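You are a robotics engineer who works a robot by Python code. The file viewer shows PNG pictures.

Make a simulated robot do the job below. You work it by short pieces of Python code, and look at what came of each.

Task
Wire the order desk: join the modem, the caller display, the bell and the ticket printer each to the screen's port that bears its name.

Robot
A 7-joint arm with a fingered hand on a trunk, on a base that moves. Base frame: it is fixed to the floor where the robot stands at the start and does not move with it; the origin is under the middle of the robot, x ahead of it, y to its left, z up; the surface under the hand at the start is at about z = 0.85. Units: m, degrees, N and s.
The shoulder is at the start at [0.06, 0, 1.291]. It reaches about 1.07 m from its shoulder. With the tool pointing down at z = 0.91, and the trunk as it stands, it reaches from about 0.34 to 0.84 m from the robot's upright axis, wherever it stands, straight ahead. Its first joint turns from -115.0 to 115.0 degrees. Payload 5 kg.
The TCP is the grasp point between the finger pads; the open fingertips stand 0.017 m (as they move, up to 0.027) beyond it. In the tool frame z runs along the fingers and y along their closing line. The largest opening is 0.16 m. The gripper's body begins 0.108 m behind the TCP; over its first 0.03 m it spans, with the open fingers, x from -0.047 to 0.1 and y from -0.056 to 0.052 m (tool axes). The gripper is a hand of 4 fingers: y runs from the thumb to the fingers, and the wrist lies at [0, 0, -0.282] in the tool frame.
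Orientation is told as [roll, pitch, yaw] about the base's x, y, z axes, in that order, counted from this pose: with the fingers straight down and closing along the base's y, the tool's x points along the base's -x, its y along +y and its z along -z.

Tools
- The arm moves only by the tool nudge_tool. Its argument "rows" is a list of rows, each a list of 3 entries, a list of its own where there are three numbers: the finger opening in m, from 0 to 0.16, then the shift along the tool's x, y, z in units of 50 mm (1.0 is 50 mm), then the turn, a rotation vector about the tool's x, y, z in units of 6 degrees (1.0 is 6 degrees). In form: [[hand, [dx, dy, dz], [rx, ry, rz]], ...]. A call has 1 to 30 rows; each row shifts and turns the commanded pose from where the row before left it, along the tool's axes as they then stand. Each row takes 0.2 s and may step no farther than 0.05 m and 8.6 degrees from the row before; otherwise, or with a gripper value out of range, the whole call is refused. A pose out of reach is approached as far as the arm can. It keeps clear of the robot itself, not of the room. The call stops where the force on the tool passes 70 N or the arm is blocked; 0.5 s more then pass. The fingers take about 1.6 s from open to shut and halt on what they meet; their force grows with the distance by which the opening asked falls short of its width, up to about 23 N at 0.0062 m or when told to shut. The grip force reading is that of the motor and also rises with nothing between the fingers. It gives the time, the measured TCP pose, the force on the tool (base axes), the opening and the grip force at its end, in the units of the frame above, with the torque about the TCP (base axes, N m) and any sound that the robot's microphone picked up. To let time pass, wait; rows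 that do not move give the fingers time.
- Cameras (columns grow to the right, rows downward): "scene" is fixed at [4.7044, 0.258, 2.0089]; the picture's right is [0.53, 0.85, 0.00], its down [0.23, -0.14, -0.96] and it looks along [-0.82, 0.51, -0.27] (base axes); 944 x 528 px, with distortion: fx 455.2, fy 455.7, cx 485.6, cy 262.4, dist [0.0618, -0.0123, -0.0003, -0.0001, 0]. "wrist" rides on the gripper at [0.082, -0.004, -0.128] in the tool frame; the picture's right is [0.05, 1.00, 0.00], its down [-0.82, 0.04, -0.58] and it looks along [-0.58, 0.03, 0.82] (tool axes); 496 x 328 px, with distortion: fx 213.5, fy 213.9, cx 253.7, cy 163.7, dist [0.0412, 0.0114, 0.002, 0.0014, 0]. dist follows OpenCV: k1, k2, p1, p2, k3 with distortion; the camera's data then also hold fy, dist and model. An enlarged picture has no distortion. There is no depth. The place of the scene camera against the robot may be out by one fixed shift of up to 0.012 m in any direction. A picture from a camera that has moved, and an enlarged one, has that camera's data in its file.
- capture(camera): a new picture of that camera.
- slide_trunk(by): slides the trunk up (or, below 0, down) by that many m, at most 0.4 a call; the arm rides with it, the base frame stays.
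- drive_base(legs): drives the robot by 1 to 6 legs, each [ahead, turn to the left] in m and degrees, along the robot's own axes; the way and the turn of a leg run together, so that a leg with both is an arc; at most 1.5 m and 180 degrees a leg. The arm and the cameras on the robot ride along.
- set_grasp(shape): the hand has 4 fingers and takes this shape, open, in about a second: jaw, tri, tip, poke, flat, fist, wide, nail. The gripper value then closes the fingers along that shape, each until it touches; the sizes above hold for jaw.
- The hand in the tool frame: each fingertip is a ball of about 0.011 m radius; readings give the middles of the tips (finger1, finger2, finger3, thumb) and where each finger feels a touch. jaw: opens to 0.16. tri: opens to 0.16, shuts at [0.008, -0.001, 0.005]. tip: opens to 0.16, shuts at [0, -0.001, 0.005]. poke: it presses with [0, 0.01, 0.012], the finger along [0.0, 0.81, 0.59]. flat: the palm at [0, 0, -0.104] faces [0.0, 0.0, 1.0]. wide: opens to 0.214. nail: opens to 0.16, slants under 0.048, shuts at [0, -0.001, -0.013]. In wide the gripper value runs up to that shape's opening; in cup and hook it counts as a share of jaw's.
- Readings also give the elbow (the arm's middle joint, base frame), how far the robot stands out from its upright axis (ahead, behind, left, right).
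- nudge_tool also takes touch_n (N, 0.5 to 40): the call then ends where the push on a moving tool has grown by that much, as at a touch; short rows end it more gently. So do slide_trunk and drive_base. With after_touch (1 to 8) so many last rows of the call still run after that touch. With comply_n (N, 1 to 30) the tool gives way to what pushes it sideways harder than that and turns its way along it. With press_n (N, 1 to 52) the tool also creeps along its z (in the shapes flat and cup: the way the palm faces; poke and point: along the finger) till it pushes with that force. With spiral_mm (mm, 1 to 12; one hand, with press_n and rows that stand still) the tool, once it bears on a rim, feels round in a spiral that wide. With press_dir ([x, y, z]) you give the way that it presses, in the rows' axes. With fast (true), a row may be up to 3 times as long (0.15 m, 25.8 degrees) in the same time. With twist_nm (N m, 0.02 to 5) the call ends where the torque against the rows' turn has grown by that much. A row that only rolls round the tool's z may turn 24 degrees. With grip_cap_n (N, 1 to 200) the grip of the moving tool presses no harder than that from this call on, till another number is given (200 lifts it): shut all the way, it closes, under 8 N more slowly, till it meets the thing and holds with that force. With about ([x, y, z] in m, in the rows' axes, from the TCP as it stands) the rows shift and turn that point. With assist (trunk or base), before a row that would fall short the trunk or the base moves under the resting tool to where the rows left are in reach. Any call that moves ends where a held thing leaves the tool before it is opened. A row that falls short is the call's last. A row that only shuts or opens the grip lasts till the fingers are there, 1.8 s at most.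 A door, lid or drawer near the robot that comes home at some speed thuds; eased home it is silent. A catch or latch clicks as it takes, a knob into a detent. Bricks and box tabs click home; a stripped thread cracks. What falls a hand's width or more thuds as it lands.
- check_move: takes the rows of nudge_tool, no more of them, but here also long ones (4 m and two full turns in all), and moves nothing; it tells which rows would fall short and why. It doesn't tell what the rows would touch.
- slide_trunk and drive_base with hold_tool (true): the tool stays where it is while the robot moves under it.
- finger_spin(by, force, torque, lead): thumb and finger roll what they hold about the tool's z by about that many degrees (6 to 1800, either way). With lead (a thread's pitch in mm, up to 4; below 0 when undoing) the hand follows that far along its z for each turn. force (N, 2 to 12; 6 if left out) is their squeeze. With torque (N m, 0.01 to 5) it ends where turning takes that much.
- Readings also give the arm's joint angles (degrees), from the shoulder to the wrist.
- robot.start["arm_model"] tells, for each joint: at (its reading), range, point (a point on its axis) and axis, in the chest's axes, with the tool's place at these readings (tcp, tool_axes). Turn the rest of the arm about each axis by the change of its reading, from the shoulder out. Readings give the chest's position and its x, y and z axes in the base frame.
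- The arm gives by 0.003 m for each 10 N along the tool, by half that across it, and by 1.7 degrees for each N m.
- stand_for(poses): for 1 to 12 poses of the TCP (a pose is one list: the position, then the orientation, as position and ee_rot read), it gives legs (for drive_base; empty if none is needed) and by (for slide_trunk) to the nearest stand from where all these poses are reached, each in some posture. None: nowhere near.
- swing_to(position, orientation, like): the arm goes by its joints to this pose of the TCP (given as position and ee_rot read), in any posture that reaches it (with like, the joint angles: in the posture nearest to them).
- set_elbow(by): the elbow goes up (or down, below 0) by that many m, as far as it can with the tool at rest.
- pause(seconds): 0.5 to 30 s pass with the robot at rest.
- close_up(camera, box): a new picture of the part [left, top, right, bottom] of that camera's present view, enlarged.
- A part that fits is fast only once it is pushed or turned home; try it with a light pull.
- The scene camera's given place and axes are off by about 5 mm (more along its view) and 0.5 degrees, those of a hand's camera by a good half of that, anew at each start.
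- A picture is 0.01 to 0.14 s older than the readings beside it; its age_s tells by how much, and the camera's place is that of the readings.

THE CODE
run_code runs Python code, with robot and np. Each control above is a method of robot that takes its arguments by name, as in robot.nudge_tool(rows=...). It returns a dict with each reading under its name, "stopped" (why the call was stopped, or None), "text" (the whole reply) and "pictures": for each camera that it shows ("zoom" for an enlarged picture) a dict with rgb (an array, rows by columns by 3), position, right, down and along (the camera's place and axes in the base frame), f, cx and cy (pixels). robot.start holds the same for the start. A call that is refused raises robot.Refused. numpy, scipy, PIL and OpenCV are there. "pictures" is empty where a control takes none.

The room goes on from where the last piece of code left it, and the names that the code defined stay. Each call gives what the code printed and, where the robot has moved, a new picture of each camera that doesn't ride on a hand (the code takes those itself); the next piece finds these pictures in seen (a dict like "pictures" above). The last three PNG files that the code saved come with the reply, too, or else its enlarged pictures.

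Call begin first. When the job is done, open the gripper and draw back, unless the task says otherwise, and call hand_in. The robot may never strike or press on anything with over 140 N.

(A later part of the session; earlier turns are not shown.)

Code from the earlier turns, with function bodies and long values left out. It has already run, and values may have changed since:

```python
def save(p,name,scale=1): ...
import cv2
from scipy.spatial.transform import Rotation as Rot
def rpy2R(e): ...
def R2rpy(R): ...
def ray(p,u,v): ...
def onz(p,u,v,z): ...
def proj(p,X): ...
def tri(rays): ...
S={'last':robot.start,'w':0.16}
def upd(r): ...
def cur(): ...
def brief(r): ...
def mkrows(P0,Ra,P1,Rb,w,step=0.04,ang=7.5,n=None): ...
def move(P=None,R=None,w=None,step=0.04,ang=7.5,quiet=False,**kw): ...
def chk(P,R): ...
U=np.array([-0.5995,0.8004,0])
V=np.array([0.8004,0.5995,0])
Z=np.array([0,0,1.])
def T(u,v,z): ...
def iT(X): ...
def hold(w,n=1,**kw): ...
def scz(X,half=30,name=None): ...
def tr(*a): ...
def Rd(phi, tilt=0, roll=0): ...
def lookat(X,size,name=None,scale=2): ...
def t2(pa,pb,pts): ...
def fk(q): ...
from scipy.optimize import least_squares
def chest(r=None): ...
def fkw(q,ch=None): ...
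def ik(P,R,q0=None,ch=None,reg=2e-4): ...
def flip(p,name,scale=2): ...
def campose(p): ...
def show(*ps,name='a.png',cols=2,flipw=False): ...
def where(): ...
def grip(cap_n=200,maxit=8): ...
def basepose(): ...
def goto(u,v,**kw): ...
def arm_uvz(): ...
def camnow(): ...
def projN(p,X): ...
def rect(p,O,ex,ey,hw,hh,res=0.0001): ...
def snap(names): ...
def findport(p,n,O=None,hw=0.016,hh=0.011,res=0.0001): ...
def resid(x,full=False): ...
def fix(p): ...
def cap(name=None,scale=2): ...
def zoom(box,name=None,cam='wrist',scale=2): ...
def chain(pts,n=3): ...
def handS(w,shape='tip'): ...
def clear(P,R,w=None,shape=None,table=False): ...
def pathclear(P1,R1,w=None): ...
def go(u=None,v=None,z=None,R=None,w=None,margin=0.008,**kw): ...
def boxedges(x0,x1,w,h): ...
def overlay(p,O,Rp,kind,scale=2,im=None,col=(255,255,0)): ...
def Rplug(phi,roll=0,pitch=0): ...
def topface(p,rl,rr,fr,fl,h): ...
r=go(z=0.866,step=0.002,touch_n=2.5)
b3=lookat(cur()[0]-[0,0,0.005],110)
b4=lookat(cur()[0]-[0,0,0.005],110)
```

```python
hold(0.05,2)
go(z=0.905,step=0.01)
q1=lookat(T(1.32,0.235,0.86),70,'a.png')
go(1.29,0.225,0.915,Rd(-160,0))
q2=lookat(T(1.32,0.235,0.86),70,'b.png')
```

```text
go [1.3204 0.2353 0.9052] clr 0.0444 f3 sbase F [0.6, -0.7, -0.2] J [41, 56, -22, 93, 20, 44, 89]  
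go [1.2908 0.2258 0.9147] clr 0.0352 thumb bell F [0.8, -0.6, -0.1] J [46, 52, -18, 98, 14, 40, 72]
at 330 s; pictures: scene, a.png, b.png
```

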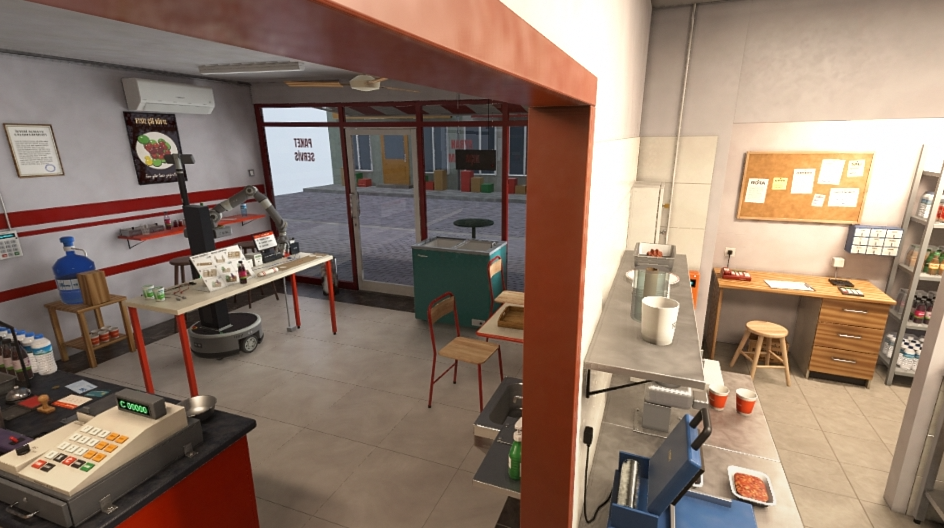

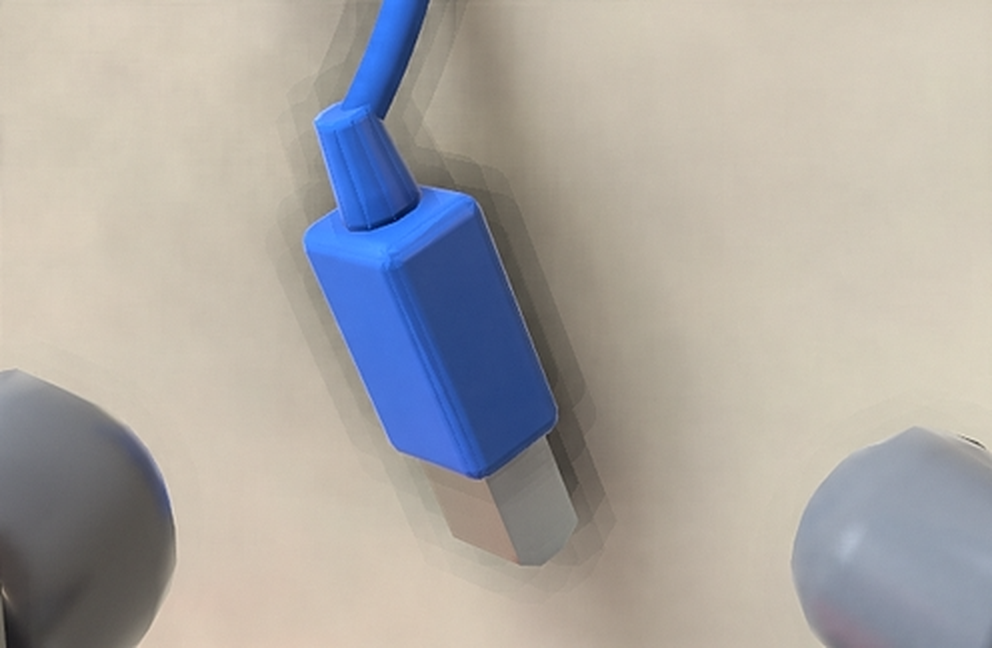

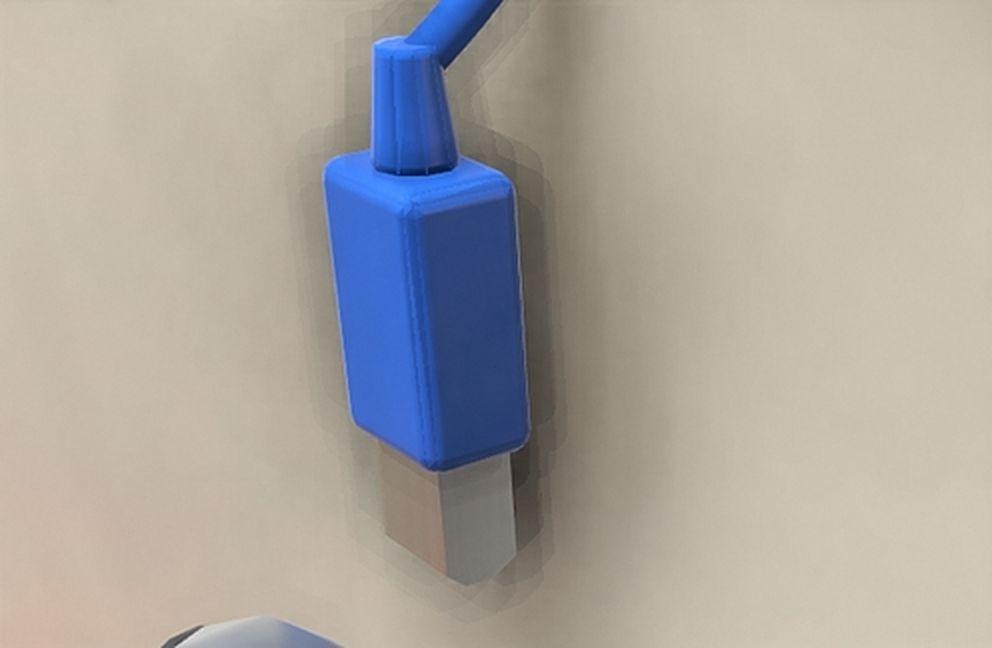

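```python
from scipy.spatial import ConvexHull
from scipy.ndimage import map_coordinates
from matplotlib.path import Path as MPath
```

```text
Traceback (most recent call last):
  File "code44", line 4, in <module>
    from matplotlib.path import Path as MPath
ModuleNotFoundError: No module named 'matplotlib'
at 330 s; pictures: none, as the robot has not moved
```

```python
from scipy.spatial import ConvexHull
from scipy.ndimage import map_coordinates
PL=dict(blue=dict(L=.025,W=.016,H=.0125,tl=.013,tw=.0118,th=.008,rl=.009,r0=.0036,r1=.0025,rb=.0012,tp=.002,ti=.0012),
        usb=dict(L=.025,W=.017,H=.0125,tl=.009,tw=.012,th=.0045,rl=.009,r0=.0036,r1=.0025,rb=.0012,tp=.002,ti=.0012),
        red=dict(L=.025,W=.012,H=.012,tl=.013,tw=.0035,th=.0035,rl=.009,r0=.0036,r1=.0025,rb=.001,tp=.0015,ti=.0008,round=True))
SPH=np.array([[a,b,c] for a in(0,.5,1) for b in(0,.5,1) for c in(0,.5,1) if a+b+c>0]); SPH=np.unique(np.round(SPH/np.linalg.norm(SPH,axis=1)[:,None],4),axis=0)
def ring(x,r,n=20):
    a=np.arange(n)*2*np.pi/n; return np.c_[np.full(n,x),r*np.cos(a),r*np.sin(a)]
def parts(m):
    L,W,H,rb=m['L'],m['W'],m['H'],m['rb']; sg=np.array([[a,b,c] for a in(-1,1) for b in(-1,1) for c in(-1,1)])
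    if m.get('round'):
        body=np.vstack([ring(-L/2,W/2-rb),ring(-L/2+rb,W/2),ring(L/2-rb,W/2),ring(L/2,W/2-rb)])
        tg=np.vstack([ring(L/2,m['tw']/2),ring(L/2+m['tl']-m['tp'],m['tw']/2),ring(L/2+m['tl'],m['tw']/2-m['ti'])])
    else:
        body=np.vstack([s_*(np.array([L,W,H])/2-rb+rb*SPH) for s_ in sg])
        tg=np.array([[x,a*(m['tw']/2-i),b*(m['th']/2-i)] for x,i in((L/2,0),(L/2+m['tl']-m['tp'],0),(L/2+m['tl'],m['ti'])) for a in(-1,1) for b in(-1,1)])
    return [body,tg,np.vstack([ring(-L/2,m['r0']),ring(-L/2-m['rl'],m['r1'])])]
def inside(poly,q,mg=0):
    c=poly.astype('float32').reshape(-1,1,2); return np.array([cv2.pointPolygonTest(c,(float(a),float(b)),True)>-mg for a,b in q],bool)
def fingerS(p):
    ft=p.get('ft'); 
    if ft is None or 'P' not in p: return np.zeros((0,4))
    a=np.array(ft[1]);b=np.array(ft[3])
    s_=np.array(chain([(*a,.011),(0,a[1]+.022,a[2]-.022,.012)],5)+chain([(*b,.013),(0,b[1]-.022,b[2]-.022,.016)],5))
    return np.c_[s_[:,:3]@p['R'].T+p['P'],s_[:,3]]
def samples(p,O,Rp,m,ds=4):
    ps=parts(m); W=[O+a@Rp.T for a in ps]; Q=[projN(p,a) for a in W]; Hs=[ConvexHull(q).vertices for q in Q]
    cl=(p['position']-O)@Rp[:,0]; order=[2,0,1] if cl<-m['L']/2 else ([1,0,2] if cl>m['L']/2 else [0,1,2]); out=[]
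    FS=fingerS(p)
    for oi,k in enumerate(order):
        h=Hs[k]; rows=[]
        for a,b in zip(h,np.roll(h,-1)):
            d=Q[k][b]-Q[k][a]; l=np.linalg.norm(d)
            if l<1.5: continue
            if k!=0 and abs(abs(ps[k][a,0])-m['L']/2)<1e-6 and abs(abs(ps[k][b,0])-m['L']/2)<1e-6: continue
            n=max(1,int(l/ds))
            for t in (np.arange(n)+.5)/n: rows.append([k,a,b,t,*(Q[k][a]+d*t),d[1]/l,-d[0]/l,*(W[k][a]*(1-t)+W[k][b]*t)])
        if not rows: continue
        rows=np.array(rows); keep=np.ones(len(rows),bool)
        for j in order[:oi]: keep&=~inside(Q[j][Hs[j]],rows[:,4:6],2)
        if k==2:
            tail=projN(p,O+Rp@np.array([-m['L']/2-m['rl'],0,0])); rr=0.0042*p['f']/((O-p['position'])@p['along']); keep&=np.linalg.norm(rows[:,4:6]-tail,axis=1)>rr
        for f in FS:
            w=rows[:,8:11]-p['position']; dist=np.linalg.norm(w,axis=1); w/=dist[:,None]; cc=f[:3]-p['position']; t=w@cc; d2=cc@cc-t*t; R_=f[3]+0.0012
            keep&=~((d2<R_**2)&(t-np.sqrt(np.maximum(R_**2-d2,0))<dist+0.002))
        hh,ww=p['rgb'].shape[:2]; keep&=(rows[:,4]>3)&(rows[:,4]<ww-3)&(rows[:,5]>3)&(rows[:,5]<hh-3)
        out.append(rows[keep])
    return np.vstack(out)
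def lab(p):
    if 'lab' not in p: p['lab']=cv2.GaussianBlur(cv2.cvtColor(np.asarray(p['rgb']).astype('float32')/255,cv2.COLOR_RGB2Lab),(0,0),0.8)
    return p['lab']
def edges(p,sm,rng):
    ts=np.arange(-rng-1,rng+1.01,0.5); xy=sm[:,None,4:6]+ts[None,:,None]*sm[:,None,6:8]; L_=lab(p)
    v=np.stack([map_coordinates(L_[...,c],[xy[...,1],xy[...,0]],order=1,mode='nearest') for c in range(3)],-1)
    g=np.linalg.norm(v[:,4:]-v[:,:-4],axis=2); tt=ts[2:-2]
    sc_=np.sqrt(g)*np.exp(-0.5*(tt/(rng*1.2))**2); i=sc_.argmax(1); ar=np.arange(len(sm))
    i0=np.clip(i,1,len(tt)-2); a,b,c=g[ar,i0-1],g[ar,i0],g[ar,i0+1]; den=a-2*b+c
    off=np.clip(np.where(den<-1e-6,0.5*(a-c)/np.minimum(den,-1e-6),0),-1,1)*0.5
    return tt[i0]+off,np.clip(g[ar,i]/8,0,1),g[:,len(tt)//2]
def fitplug(pics,O,Rp,kind,sig=(.004,.004,.004,20,20,20),dims=(),rngs=(14,10,7,5,3,3,2),shift=True,sp=0.0006):
    m=dict(PL[kind]); O0,R0_=O.copy(),Rp.copy(); nd=len(dims); npic=len(pics)
    x=np.zeros(6+nd+3*npic); sig=np.array(sig,float); sig[3:]=np.radians(sig[3:])
    def unpack(x):
        mm=dict(m); 
        for i,d in enumerate(dims): mm[d]=m[d]+x[6+i]
        return O0+R0_@x[:3],R0_@Rot.from_rotvec(x[3:6]).as_matrix(),mm,x[6+nd:].reshape(-1,3)
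    for rng in rngs:
        O,Rp,mm,sh=unpack(x); data=[]
        for p,s_ in zip(pics,sh):
            sm=samples(p,O+s_,Rp,mm); t,w,g=edges(p,sm,rng); data.append((sm,sm[:,4:6]+t[:,None]*sm[:,6:8],w))
        def f(x):
            O,Rp,mm,sh=unpack(x); ps=parts(mm); allp=np.vstack(ps); base=np.cumsum([0]+[len(a) for a in ps]); out=[]
            for p,s_,(sm,tg,w) in zip(pics,sh,data):
                b=base[sm[:,0].astype(int)]; X=allp[b+sm[:,1].astype(int)]*(1-sm[:,3:4])+allp[b+sm[:,2].astype(int)]*sm[:,3:4]
                e=((projN(p,O+s_+X@Rp.T)-tg)*sm[:,6:8]).sum(1); k=max(0.8,rng/4)
                out.append(w*np.sign(e)*k*np.sqrt(np.log1p((e/k)**2))/1.0)
            return np.r_[np.concatenate(out),x[:6]/sig,x[6:6+nd]/0.001,sh.ravel()/(sp if (shift and npic>1) else 1e-6)]
        s_=least_squares(f,x,x_scale=np.r_[[.001]*3,[.05]*3,[.001]*(nd+3*npic)],max_nfev=12); x=s_.x
    O,Rp,mm,sh=unpack(x); score=np.mean(np.concatenate([np.clip(edges(p,samples(p,O+s2,Rp,mm),2)[2]/10,0,1) for p,s2 in zip(pics,sh)]))
    return dict(O=O,R=Rp,m=mm,sh=sh,score=score,sd=np.sqrt(np.diag(np.linalg.inv(s_.jac.T@s_.jac)))[:6],pics=pics)
def drawfit(F,i=0,scale=2,port=None):
    p=F['pics'][i]; im=cv2.resize(np.asarray(p['rgb']).astype('uint8'),None,fx=scale,fy=scale,interpolation=cv2.INTER_CUBIC)
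    O=F['O']+F['sh'][i]
    for r_ in samples(p,O,F['R'],F['m'],3): cv2.circle(im,tuple(((r_[4:6]+.5)*scale-.5).round().astype(int)),1,(255,255,0),-1)
    q=(projN(p,O+parts(F['m'])[1]@F['R'].T)+.5)*scale-.5; cv2.polylines(im,[q[ConvexHull(q).vertices].round().astype(np.int32)],True,(0,255,0),1,cv2.LINE_AA)
    return im
def angles(Rp):
    d=Rp[:,0]; phi=np.degrees(np.arctan2(d@U,d@V)); pitch=-np.degrees(np.arcsin(d[2])); Rr=Rplug(phi,0,pitch).T@Rp
    return np.round([phi,pitch,np.degrees(np.arctan2(Rr[2,1],Rr[1,1]))],1)
def rep(F): print('O',iT(F['O']),'phi,pitch(down+),roll',angles(F['R']),'score %.2f'%F['score'],'sd',np.round(F['sd'][:3]*1000,2),np.round(np.degrees(F['sd'][3:]),1))
def best(pics,inits,kind,**kw):
    Fs=[fitplug(pics,O,R,kind,**kw) for O,R in inits]; return max(Fs,key=lambda F:F['score'])
import time; t0=time.time()
X,e=tri([ray(q1,430/2,330/2),ray(q2,427/2,308/2)]); print(iT(X),e)
F=best([q1,q2],[(onz(q2,427/2,308/2,0.860),Rplug(-155,ro)) for ro in(55,125)],'blue',dims=('L','W','H','tl','tw','th','r0','r1'))
rep(F); print({k:round(v*1000,2) for k,v in F['m'].items()},time.time()-t0)
show(drawfit(F,0),drawfit(F,1))
```

```text
[1.3252 0.2345 0.8609] [7.03647155977563e-05, 7.036471559764789e-05]
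O [1.3252 0.2346 0.8607] phi,pitch(down+),roll [-157.3    1.3   50.4] score 0.90 sd [1.13 2.58 1.22] [0.7 0.4 0.7]
{'L': np.float64(25.46), 'W': np.float64(15.42), 'H': np.float64(11.26), 'tl': np.float64(13.23), 'tw': np.float64(12.34), 'th': np.float64(7.44), 'rl': 9.0, 'r0': np.float64(3.87), 'r1': np.float64(2.86), 'rb': 1.2, 'tp': 2.0, 'ti': 1.2} 3.844921588897705
at 330 s; pictures: a.png
```

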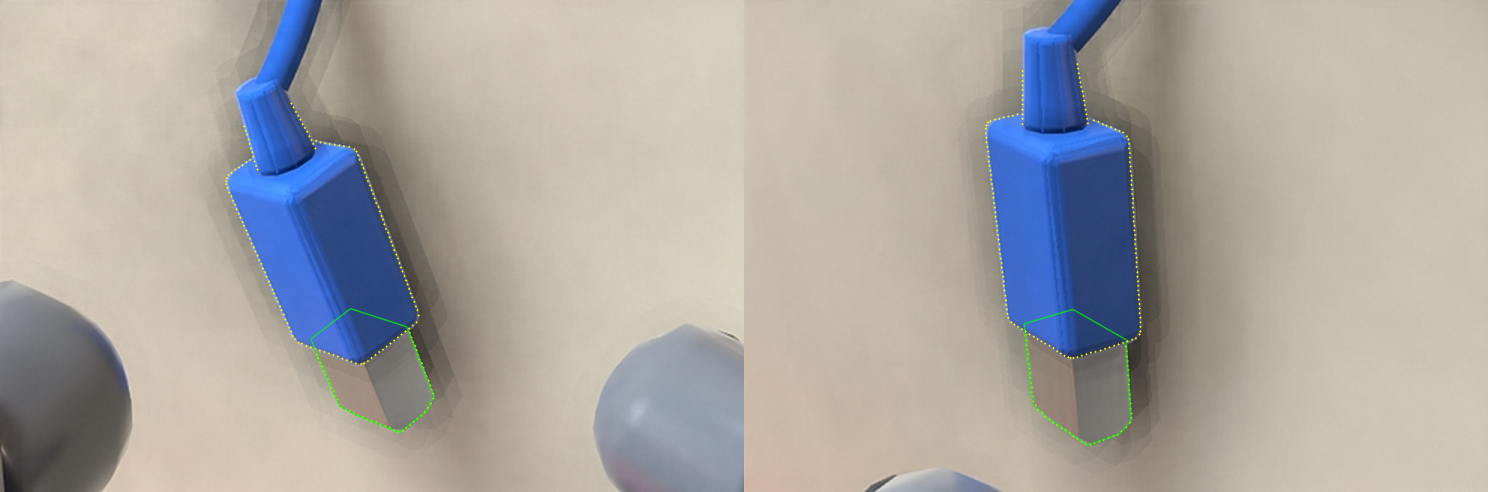

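```python
ZT=0.8512
PL['blue'].update({k:float(v) for k,v in F['m'].items()})
_fix0=fix
def fix(p):
    q=_fix0(p); q['ft']=S['last'].get('fingertips'); return q
def rel(d,**kw):
    P,R=cur(); r=move(P+np.array(d),quiet=True,**kw); return r
def path(pts,R=None,step=0.003,**kw):
    P,Ra=cur(); rows=[]
    for Q in pts:
        rows+=mkrows(P,Ra,Q,Ra,S['w'],step); P=Q
    return upd(robot.nudge_tool(rows=rows,**kw))
O=F['O'].copy(); ph=angles(F['R'])[0]; Rt=Rd(ph,0); yl=Rt[:,1]   # tool y = plug's left
print(iT(O+yl*0.01)-iT(O))
ty=S['last']['fingertips'][3][1]
def thumb_at(lat,h): 
    Q=O+yl*(lat-ty); Q[2]=0.8704+h; return Q
go(*iT(thumb_at(-0.009,0.035)),R=Rt)
r=path([thumb_at(-0.009,0.019),thumb_at(-0.002,0.018),thumb_at(0.004,0.0155),thumb_at(0.009,0.0115)],touch_n=5,step=0.002); brief(r); print(r.get('touch'))
a1=lookat(O,90)
go(z=0.91,step=0.005)
go(*iT(O)[:2],0.91); r=upd(robot.pause(seconds=1))
a2=lookat(O,70)
show(a1,a2,cap())
```

```text
[-0.0092  0.0039  0.    ]
go [1.2986 0.2453 0.9057] clr 0.0413 thumb bell F [-0.5, 0.2, 0.5] J [47, 54, -17, 93, 13, 42, 69]  
stop: None pos [0.0617 0.8939 0.8835] rot [-0.2, 0.1, -120.7] F [1.0, -0.2, 0.0] T [0.02, 0.04, 0.01] w 0.05 g 0.1 J [49.8, 56.7, -16.0, 92.9, 14.8, 39.2, 67.5]
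[None, None, None, [0.0032, -0.0399, 0.0178]]
go [1.2821 0.2511 0.9082] clr 0.0594 thumb bell F [-0.5, 1.2, 0.0] J [49, 54, -17, 94, 14, 41, 67]  
go [1.3249 0.2331 0.9098] clr 0.0417 thumb bell F [-0.4, 0.1, -0.2] J [45, 54, -17, 93, 12, 42, 72]
at 339 s; pictures: scene, a.png
```

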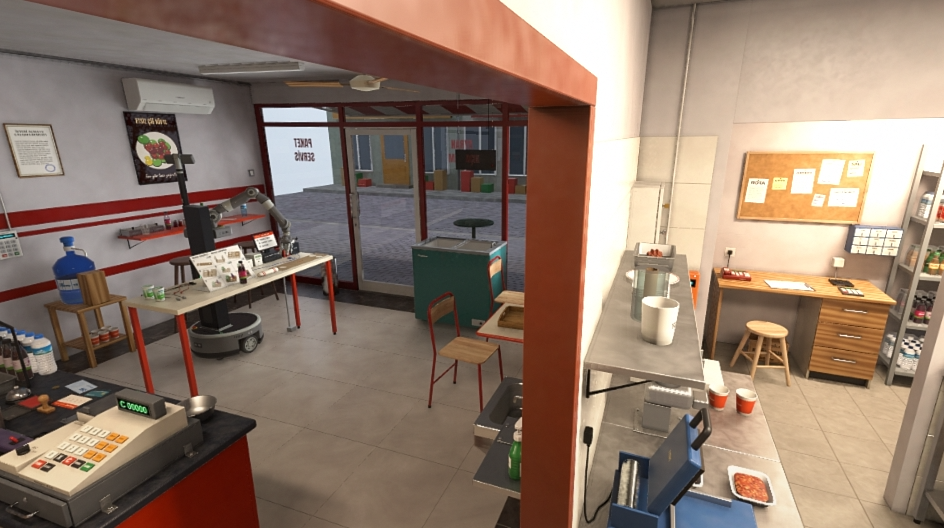

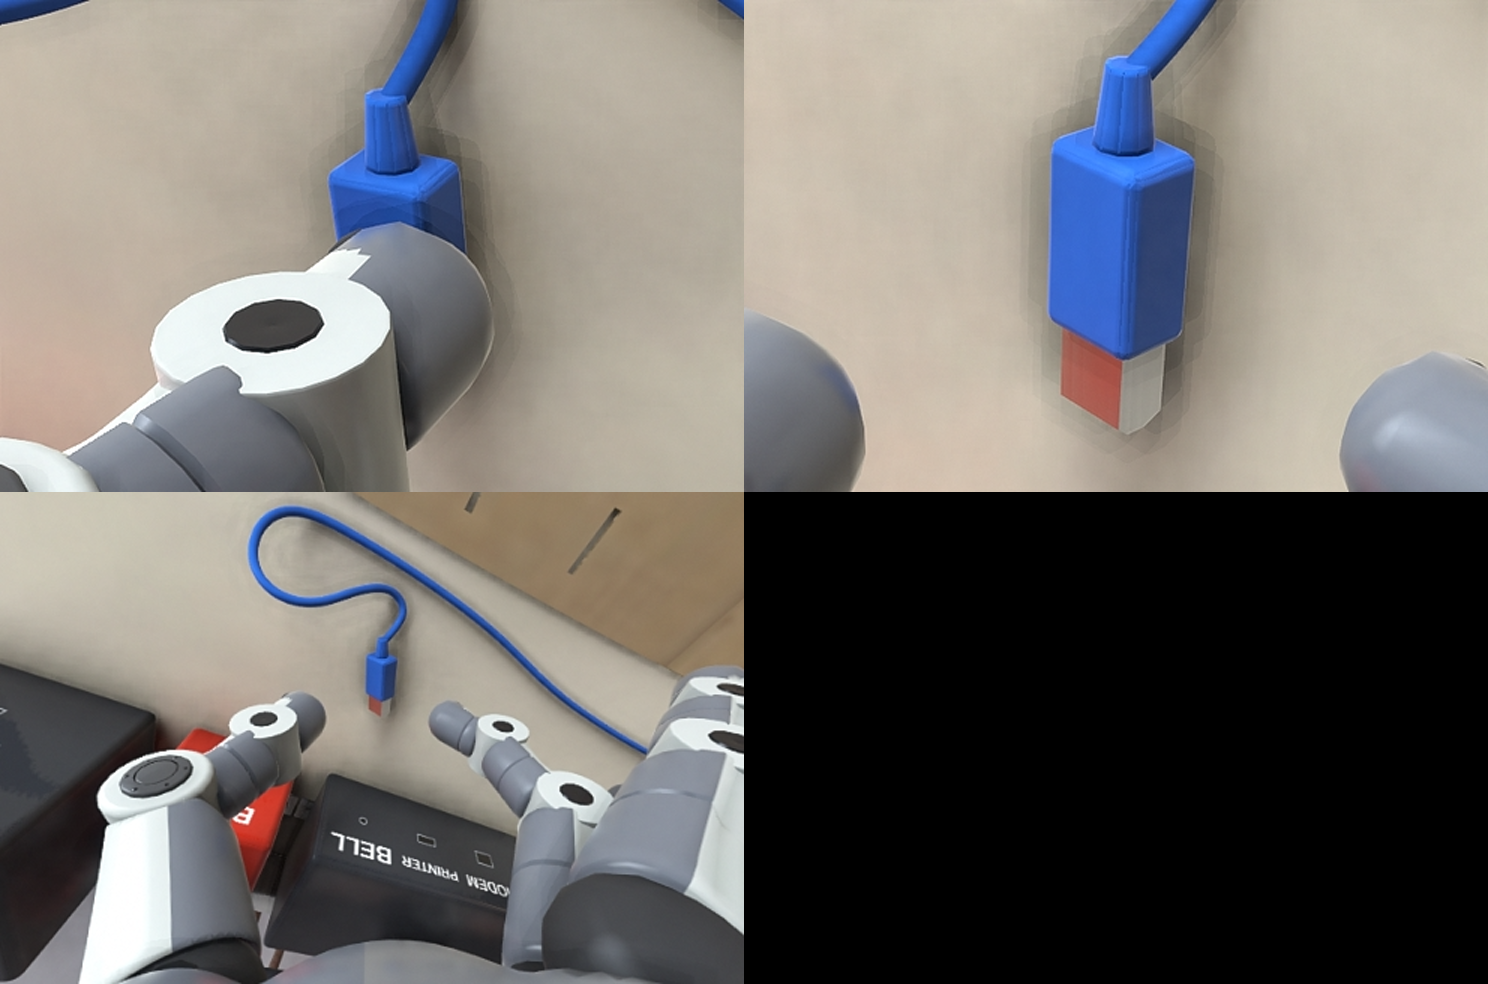

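```python
F1=best([a2],[(O+yl*0.004,Rplug(ph,ro)) for ro in(45,30,20)],'blue'); rep(F1)
F2=best([a1],[(F1['O'],Rplug(ph,ro)) for ro in(35,20)],'blue'); rep(F2)
show(drawfit(F1),drawfit(F2))
```

```text
O [1.3246 0.2359 0.8611] phi,pitch(down+),roll [-157.2    2.5   46. ] score 0.96 sd [0.2  0.3  0.31] [0.7 0.4 0.4]
O [1.3239 0.2346 0.8661] phi,pitch(down+),roll [-152.3  -24.6   38.6] score 0.35 sd [0.94 1.21 1.07] [5.3 2.5 2.4]
at 339 s; pictures: a.png
```

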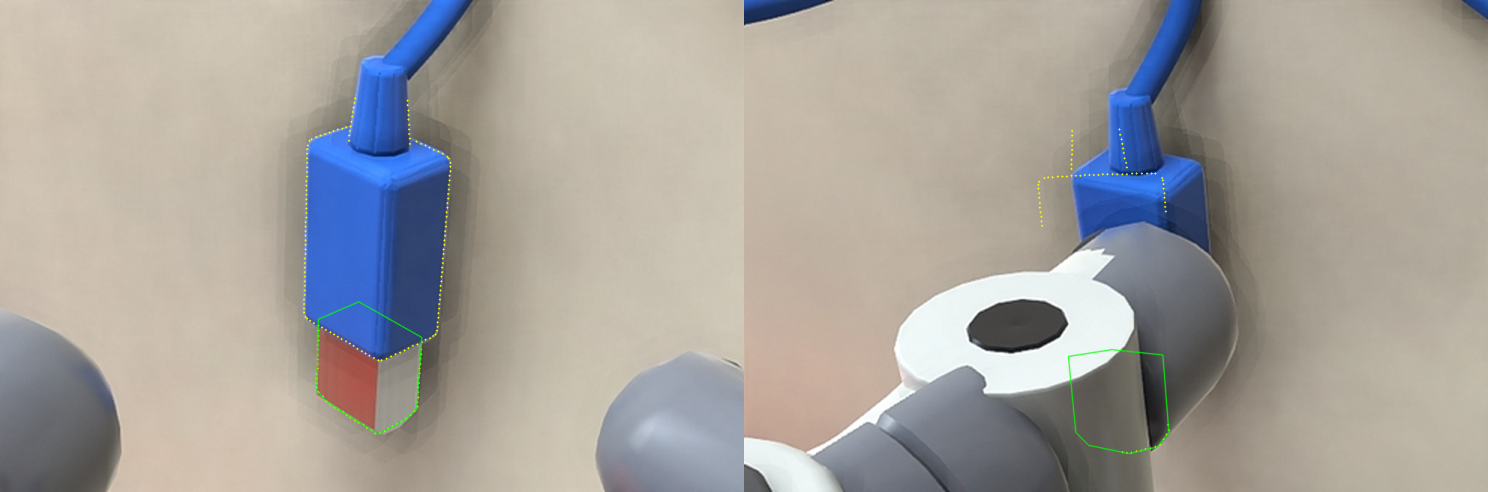

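```python
O=F1['O'].copy(); ph=angles(F1['R'])[0]; Rt=Rd(ph,0); yl=Rt[:,1]
fy=S['last']['fingertips'][1][1]; print(fy)
def f2_at(lat,h):
    Q=O+yl*(lat/1000-fy); Q[2]=ZT+h/1000+0.0058; return Q
go(*iT(f2_at(24,45)),R=Rt)
r=path([f2_at(24,17),f2_at(17,18.5),f2_at(12,21.7),f2_at(6.4,22.8)],touch_n=6,step=0.003); brief(r); print(r.get('touch'))
a1=lookat(O,90)
r=path([f2_at(-1.2,27.2),f2_at(-8.6,28.8),f2_at(-16,27.5)],touch_n=6,step=0.003); brief(r); print(r.get('touch'))
a2=lookat(O,90)
show(a1,a2)
```

```text
0.0345
go [1.3341 0.2332 0.9026] clr 0.0386 thumb bell F [-0.1, 0.0, 0.2] J [44, 56, -17, 91, 13, 42, 73]  
stop: None pos [0.     0.9338 0.8793] rot [-0.1, 0.1, -120.1] F [-0.3, -0.5, -0.4] T [-0.02, -0.01, -0.02] w 0.0513 g 0.0 J [42.7, 58.6, -16.4, 89.4, 14.0, 41.3, 74.3]
None
stop: None pos [-0.0219  0.9435  0.8851] rot [-0.1, 0.0, -120.2] F [-0.3, -0.4, -0.1] T [-0.04, 0.0, 0.0] w 0.0513 g 0.1 J [40.1, 58.3, -17.0, 89.2, 14.0, 42.2, 76.3]
None
at 346 s; pictures: scene, a.png
```

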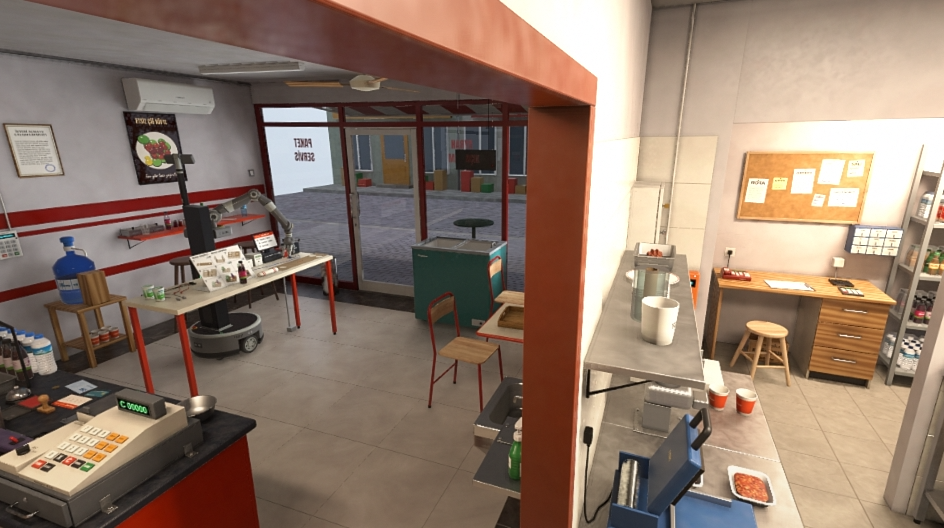

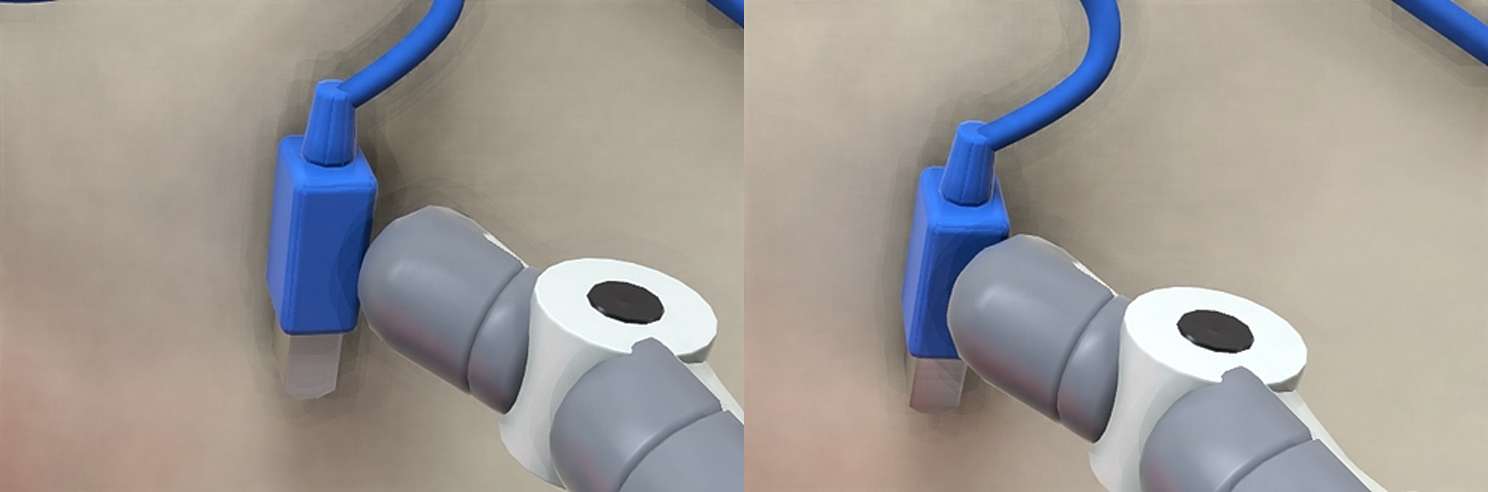

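```python
go(z=0.905,step=0.006)
Og=O-yl*0.018; go(*iT(Og)[:2],0.905); r=upd(robot.pause(seconds=0.5))
a2=lookat(Og,70)
def guess(p,kind):
    im=np.asarray(p['rgb']).astype('float32'); R_,G_,B_=im[...,0],im[...,1],im[...,2]
    if kind=='blue': m=(B_>R_*1.9)&(B_>60)
    elif kind=='red': m=(R_>G_*1.9)&(R_>50)
    d=cv2.distanceTransform(m.astype('uint8'),cv2.DIST_L2,5); ys,xs=np.nonzero(d>0.8*d.max())
    return xs.mean(),ys.mean()
Og=onz(a2,*guess(a2,'blue'),ZT+0.008)
F1=best([a2],[(Og,Rplug(ph+dp,ro)) for ro in(90,55) for dp in(-10,10)],'blue'); rep(F1)
show(drawfit(F1),cap())
```

```text
go [1.3709 0.2154 0.9052] clr 0.0223 thumb printer F [-0.6, -0.5, 0.1] J [40, 56, -18, 90, 13, 44, 76]  
go [1.341  0.2286 0.9074] clr 0.0255 thumb bell F [0.5, 1.4, 0.6] J [43, 55, -17, 92, 14, 43, 73]  
O [1.3366 0.2246 0.8618] phi,pitch(down+),roll [-165.6    2.3   48.5] score 0.95 sd [0.22 0.42 0.06] [0.8 0.2 0.4]
at 349 s; pictures: scene, a.png
```

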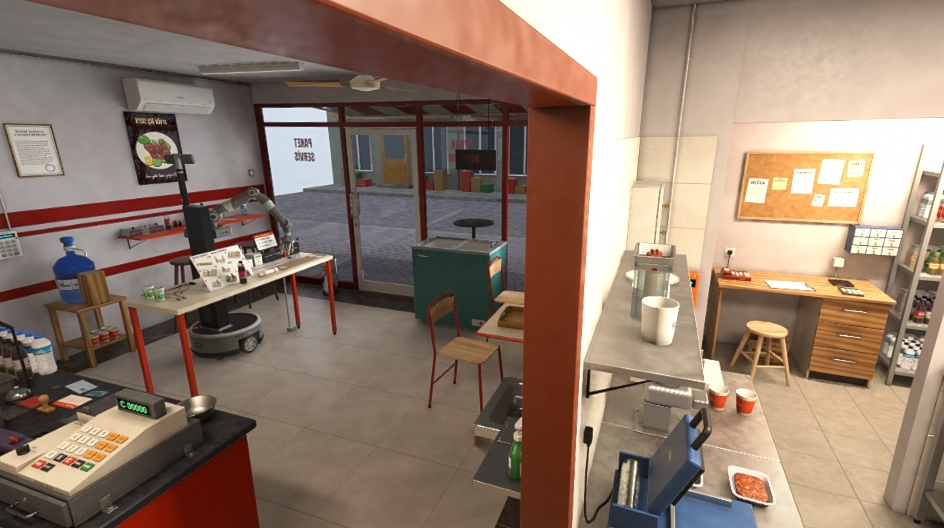

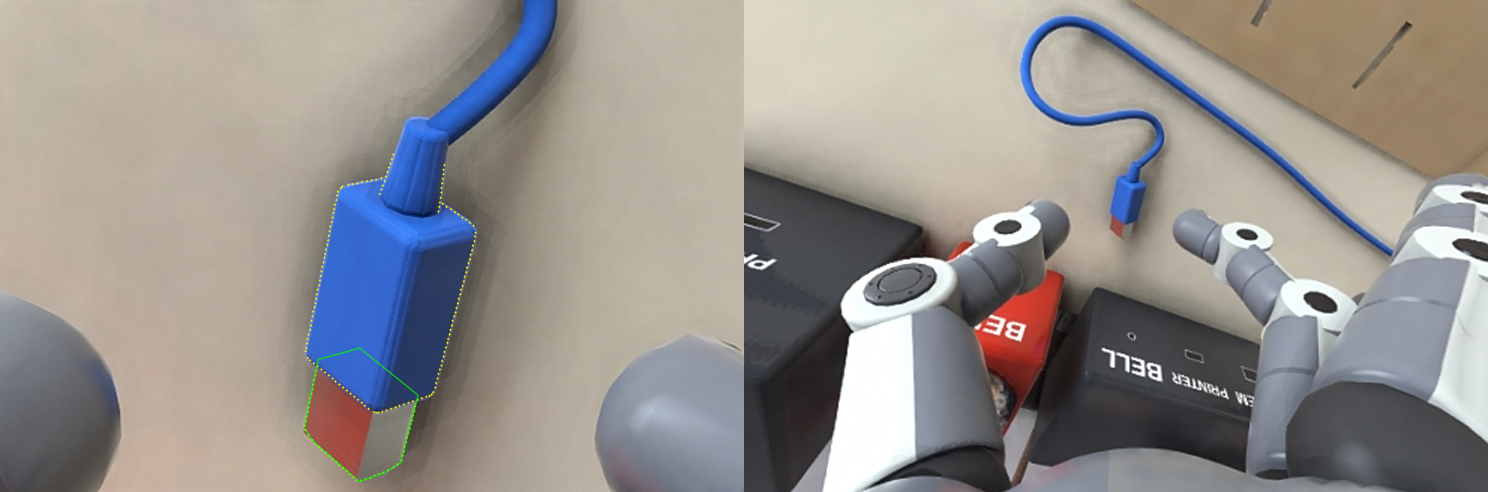

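```python
O=F1['O'].copy(); ph=angles(F1['R'])[0]; Rt=Rd(ph,36,1.0); Rh=Rplug(ph); dv,yl=Rh[:,0],Rh[:,1]
print('roll sign check',Rt[:,1])
def ball(which,w): return np.array([0,w/2+0.011,0.0058]) if which=='f' else np.array([0,-w/2-0.013,0.0042])
def at(which,w,lat,h,back=6):
    Q=O+yl*lat/1000-dv*back/1000; Q[2]=ZT+h/1000; return Q-Rt@ball(which,w)
go(1.33,0.26,0.93,Rt,w=0.016)
hold(0.008,4,grip_cap_n=4); print(S['last']['fingertips'],S['last']['width'])
go(*iT(at('f',0.008,6.5,40)),margin=0.004)
print(clear(at('f',0.008,19.9,20.8),Rt,table=True)[:5])
a1=lookat(O,80); F2=fitplug([a1],O,F1['R'],'blue',sig=(.002,.002,.002,3,3,3)); rep(F2)
show(drawfit(F2),cap())
```

```text
roll sign check [ 0.7796 -0.6261  0.0175]
go [1.3301 0.2607 0.9277] clr 0.0406 thumb bell F [0.2, -0.3, -0.4] J [60, 95, -16, 11, -32, 142, 48]  
[[0.0303, 0.1229, -0.0133], [0.0, 0.0137, 0.0065], [-0.0301, 0.1249, -0.0154], [0.0006, -0.017, 0.0043]] 0.009
go [1.349  0.2324 0.8954] clr 0.0632 thumb bell F [0.3, -0.3, -1.0] J [55, 88, -16, 29, -19, 123, 58]  
[(np.float64(0.0099), 'thumb', 'table'), (np.float64(0.0109), 'f2', 'table'), (np.float64(0.0113), 'f1', 'table'), (np.float64(0.0466), 'f3', 'table'), (np.float64(0.0595), 'cam', 'table')]
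O [1.3365 0.2264 0.862 ] phi,pitch(down+),roll [-166.     0.1   49.3] score 0.97 sd [0.5  0.18 0.22] [0.6 0.2 0.3]
at 353 s; pictures: scene, a.png
```

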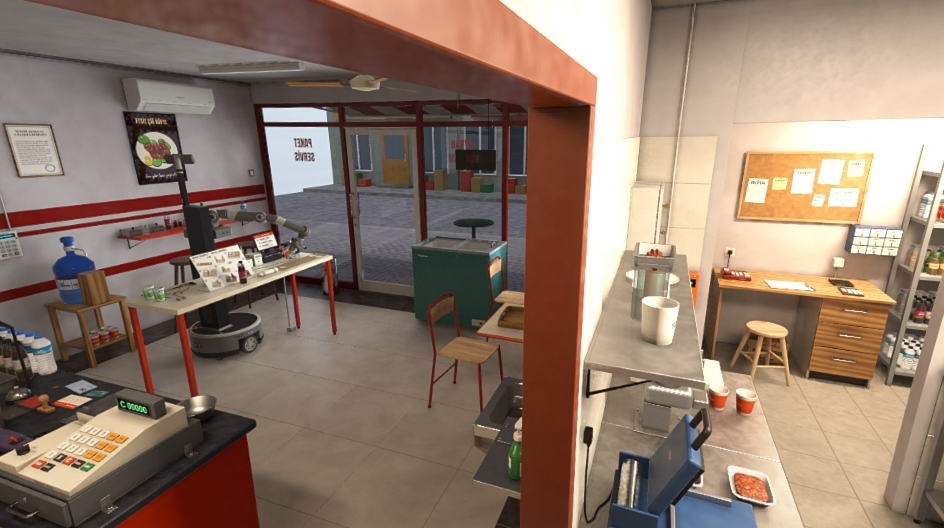

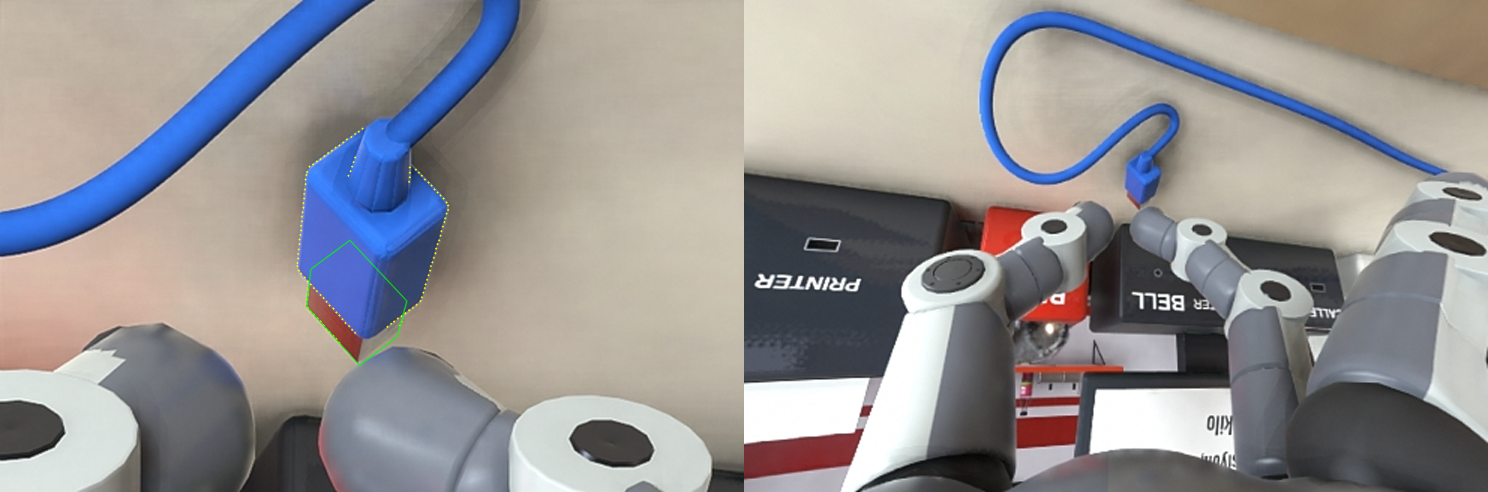

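```python
O=F2['O'].copy()
pts=parts(PL['blue'])[0]@F2['R'].T; i=pts[:,2].argmax(); j=pts[:,2].argmin(); print('top lat',pts[i]@yl,'h',pts[i,2]+O[2]-ZT,'pivot lat',pts[j]@yl,pts[j,2]+O[2]-ZT)
r=path([at('f',0.008,4.5,33),at('f',0.008,4.5,26)],step=0.0012,touch_n=2.0); brief(r); print(r.get('touch'))
def ballpos(which):
    P,R=cur(); ft=S['last']['fingertips'][1 if which=='f' else 3]; X=P+R@np.array(ft); return np.round([(X-O)@yl*1000,(X[2]-ZT)*1000,-(X-O)@dv*1000],1)
print(ballpos('f'))
a1=lookat(O,80)
r=path([at('f',0.008,9,28.2),at('f',0.008,13,26.3),at('f',0.008,16,23.5)],step=0.0012,touch_n=7); brief(r); print(r.get('touch'),ballpos('f'))
a2=lookat(O,80); show(a1,a2)
```

```text
top lat 0.000881977602095471 h 0.019813228264434768 pivot lat -0.000881977602095471 0.00173419496395244
stop: stopped in row 12: the force on the tool changed by as much as was asked; the commanded pose now lies on the row's line, as far along as the tool got pos [0.0066 0.9352 0.8837] rot [1.2, -35.8, -129.3] F [1.8, -1.2, 1.3] T [-0.01, -0.02, -0.01] w 0.0085 g 0.1 J [55.6, 90.9, -15.8, 25.2, -19.6, 124.8, 58.3]
[None, [0.0061, 0.0136, 0.0184], None, None]
[ 5.2 26.9  5.2]
stop: None pos [0.0137 0.929  0.8807] rot [1.1, -35.8, -129.3] F [0.9, 0.0, -0.1] T [-0.04, -0.01, 0.0] w 0.0082 g 0.0 J [55.9, 89.6, -15.5, 28.8, -18.4, 121.6, 58.7]
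None [14.6 23.9  4.8]
at 359 s; pictures: scene, a.png
```

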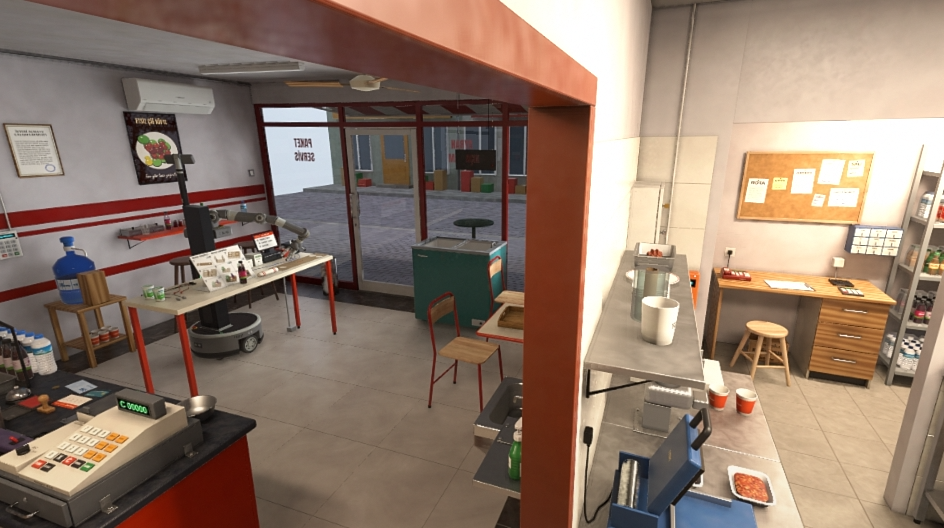

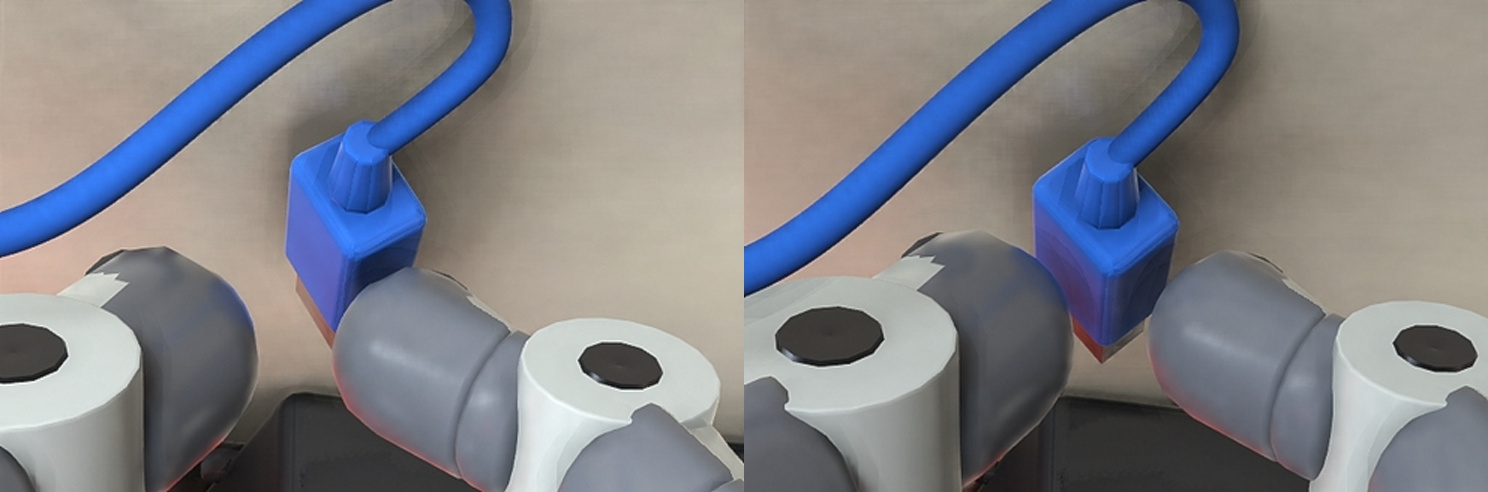

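```python
def down_t(): return [float(x) for x in cur()[1].T@(-Z)]
def steps(dlist,n=1,**kw):
    R=cur()[1]; rows=[]
    for d in dlist: rows+=[[float(S['w']),[float(x) for x in R.T@np.array(d)/0.05/n],[0,0,0]]]*n
    return upd(robot.nudge_tool(rows=rows,**kw))
r=path([at('f',0.008,14,31),at('f',0.008,2.5,31)],step=0.004)
r=path([at('f',0.008,2.5,25)],step=0.0012,touch_n=2.0); print(r['stopped'],r['contact_force'],ballpos('f'))
a0=lookat(O,80)
r=steps([[0,0,0]]*2+[yl*0.001-Z*dz/1000 for dz in(0,.1,.1,.2,.3,.3,.4,.5)],n=2,press_n=3,press_dir=down_t()); print(r['stopped'],r['contact_force'],r.get('touch'),ballpos('f'))
a1=lookat(O,80)
r=steps([yl*0.001-Z*dz/1000 for dz in(.5,.6,.7,.8,.9)]+[[0,0,0]],n=2,press_n=3,press_dir=down_t()); print(r['stopped'],r['contact_force'],r.get('touch'),ballpos('f'))
a2=lookat(O,80); show(a0,a1,a2,scz(O,12))
```

```text
stopped in row 3: the force on the tool changed by as much as was asked; the commanded pose now lies on the row's line, as far along as the tool got [0.7, -0.1, 1.1] [ 3.9 28.1  4.7]
None [0.3, -0.9, -0.3] [None, [0.0041, 0.0088, 0.0111], None, None] [11.9 19.6  6.1]
None [-1.5, 0.8, 2.5] [None, [0.0039, 0.0083, 0.0106], None, [0.0039, -0.0103, 0.011]] [16.6 16.5  4.5]
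at 369 s; pictures: scene, a.png
```

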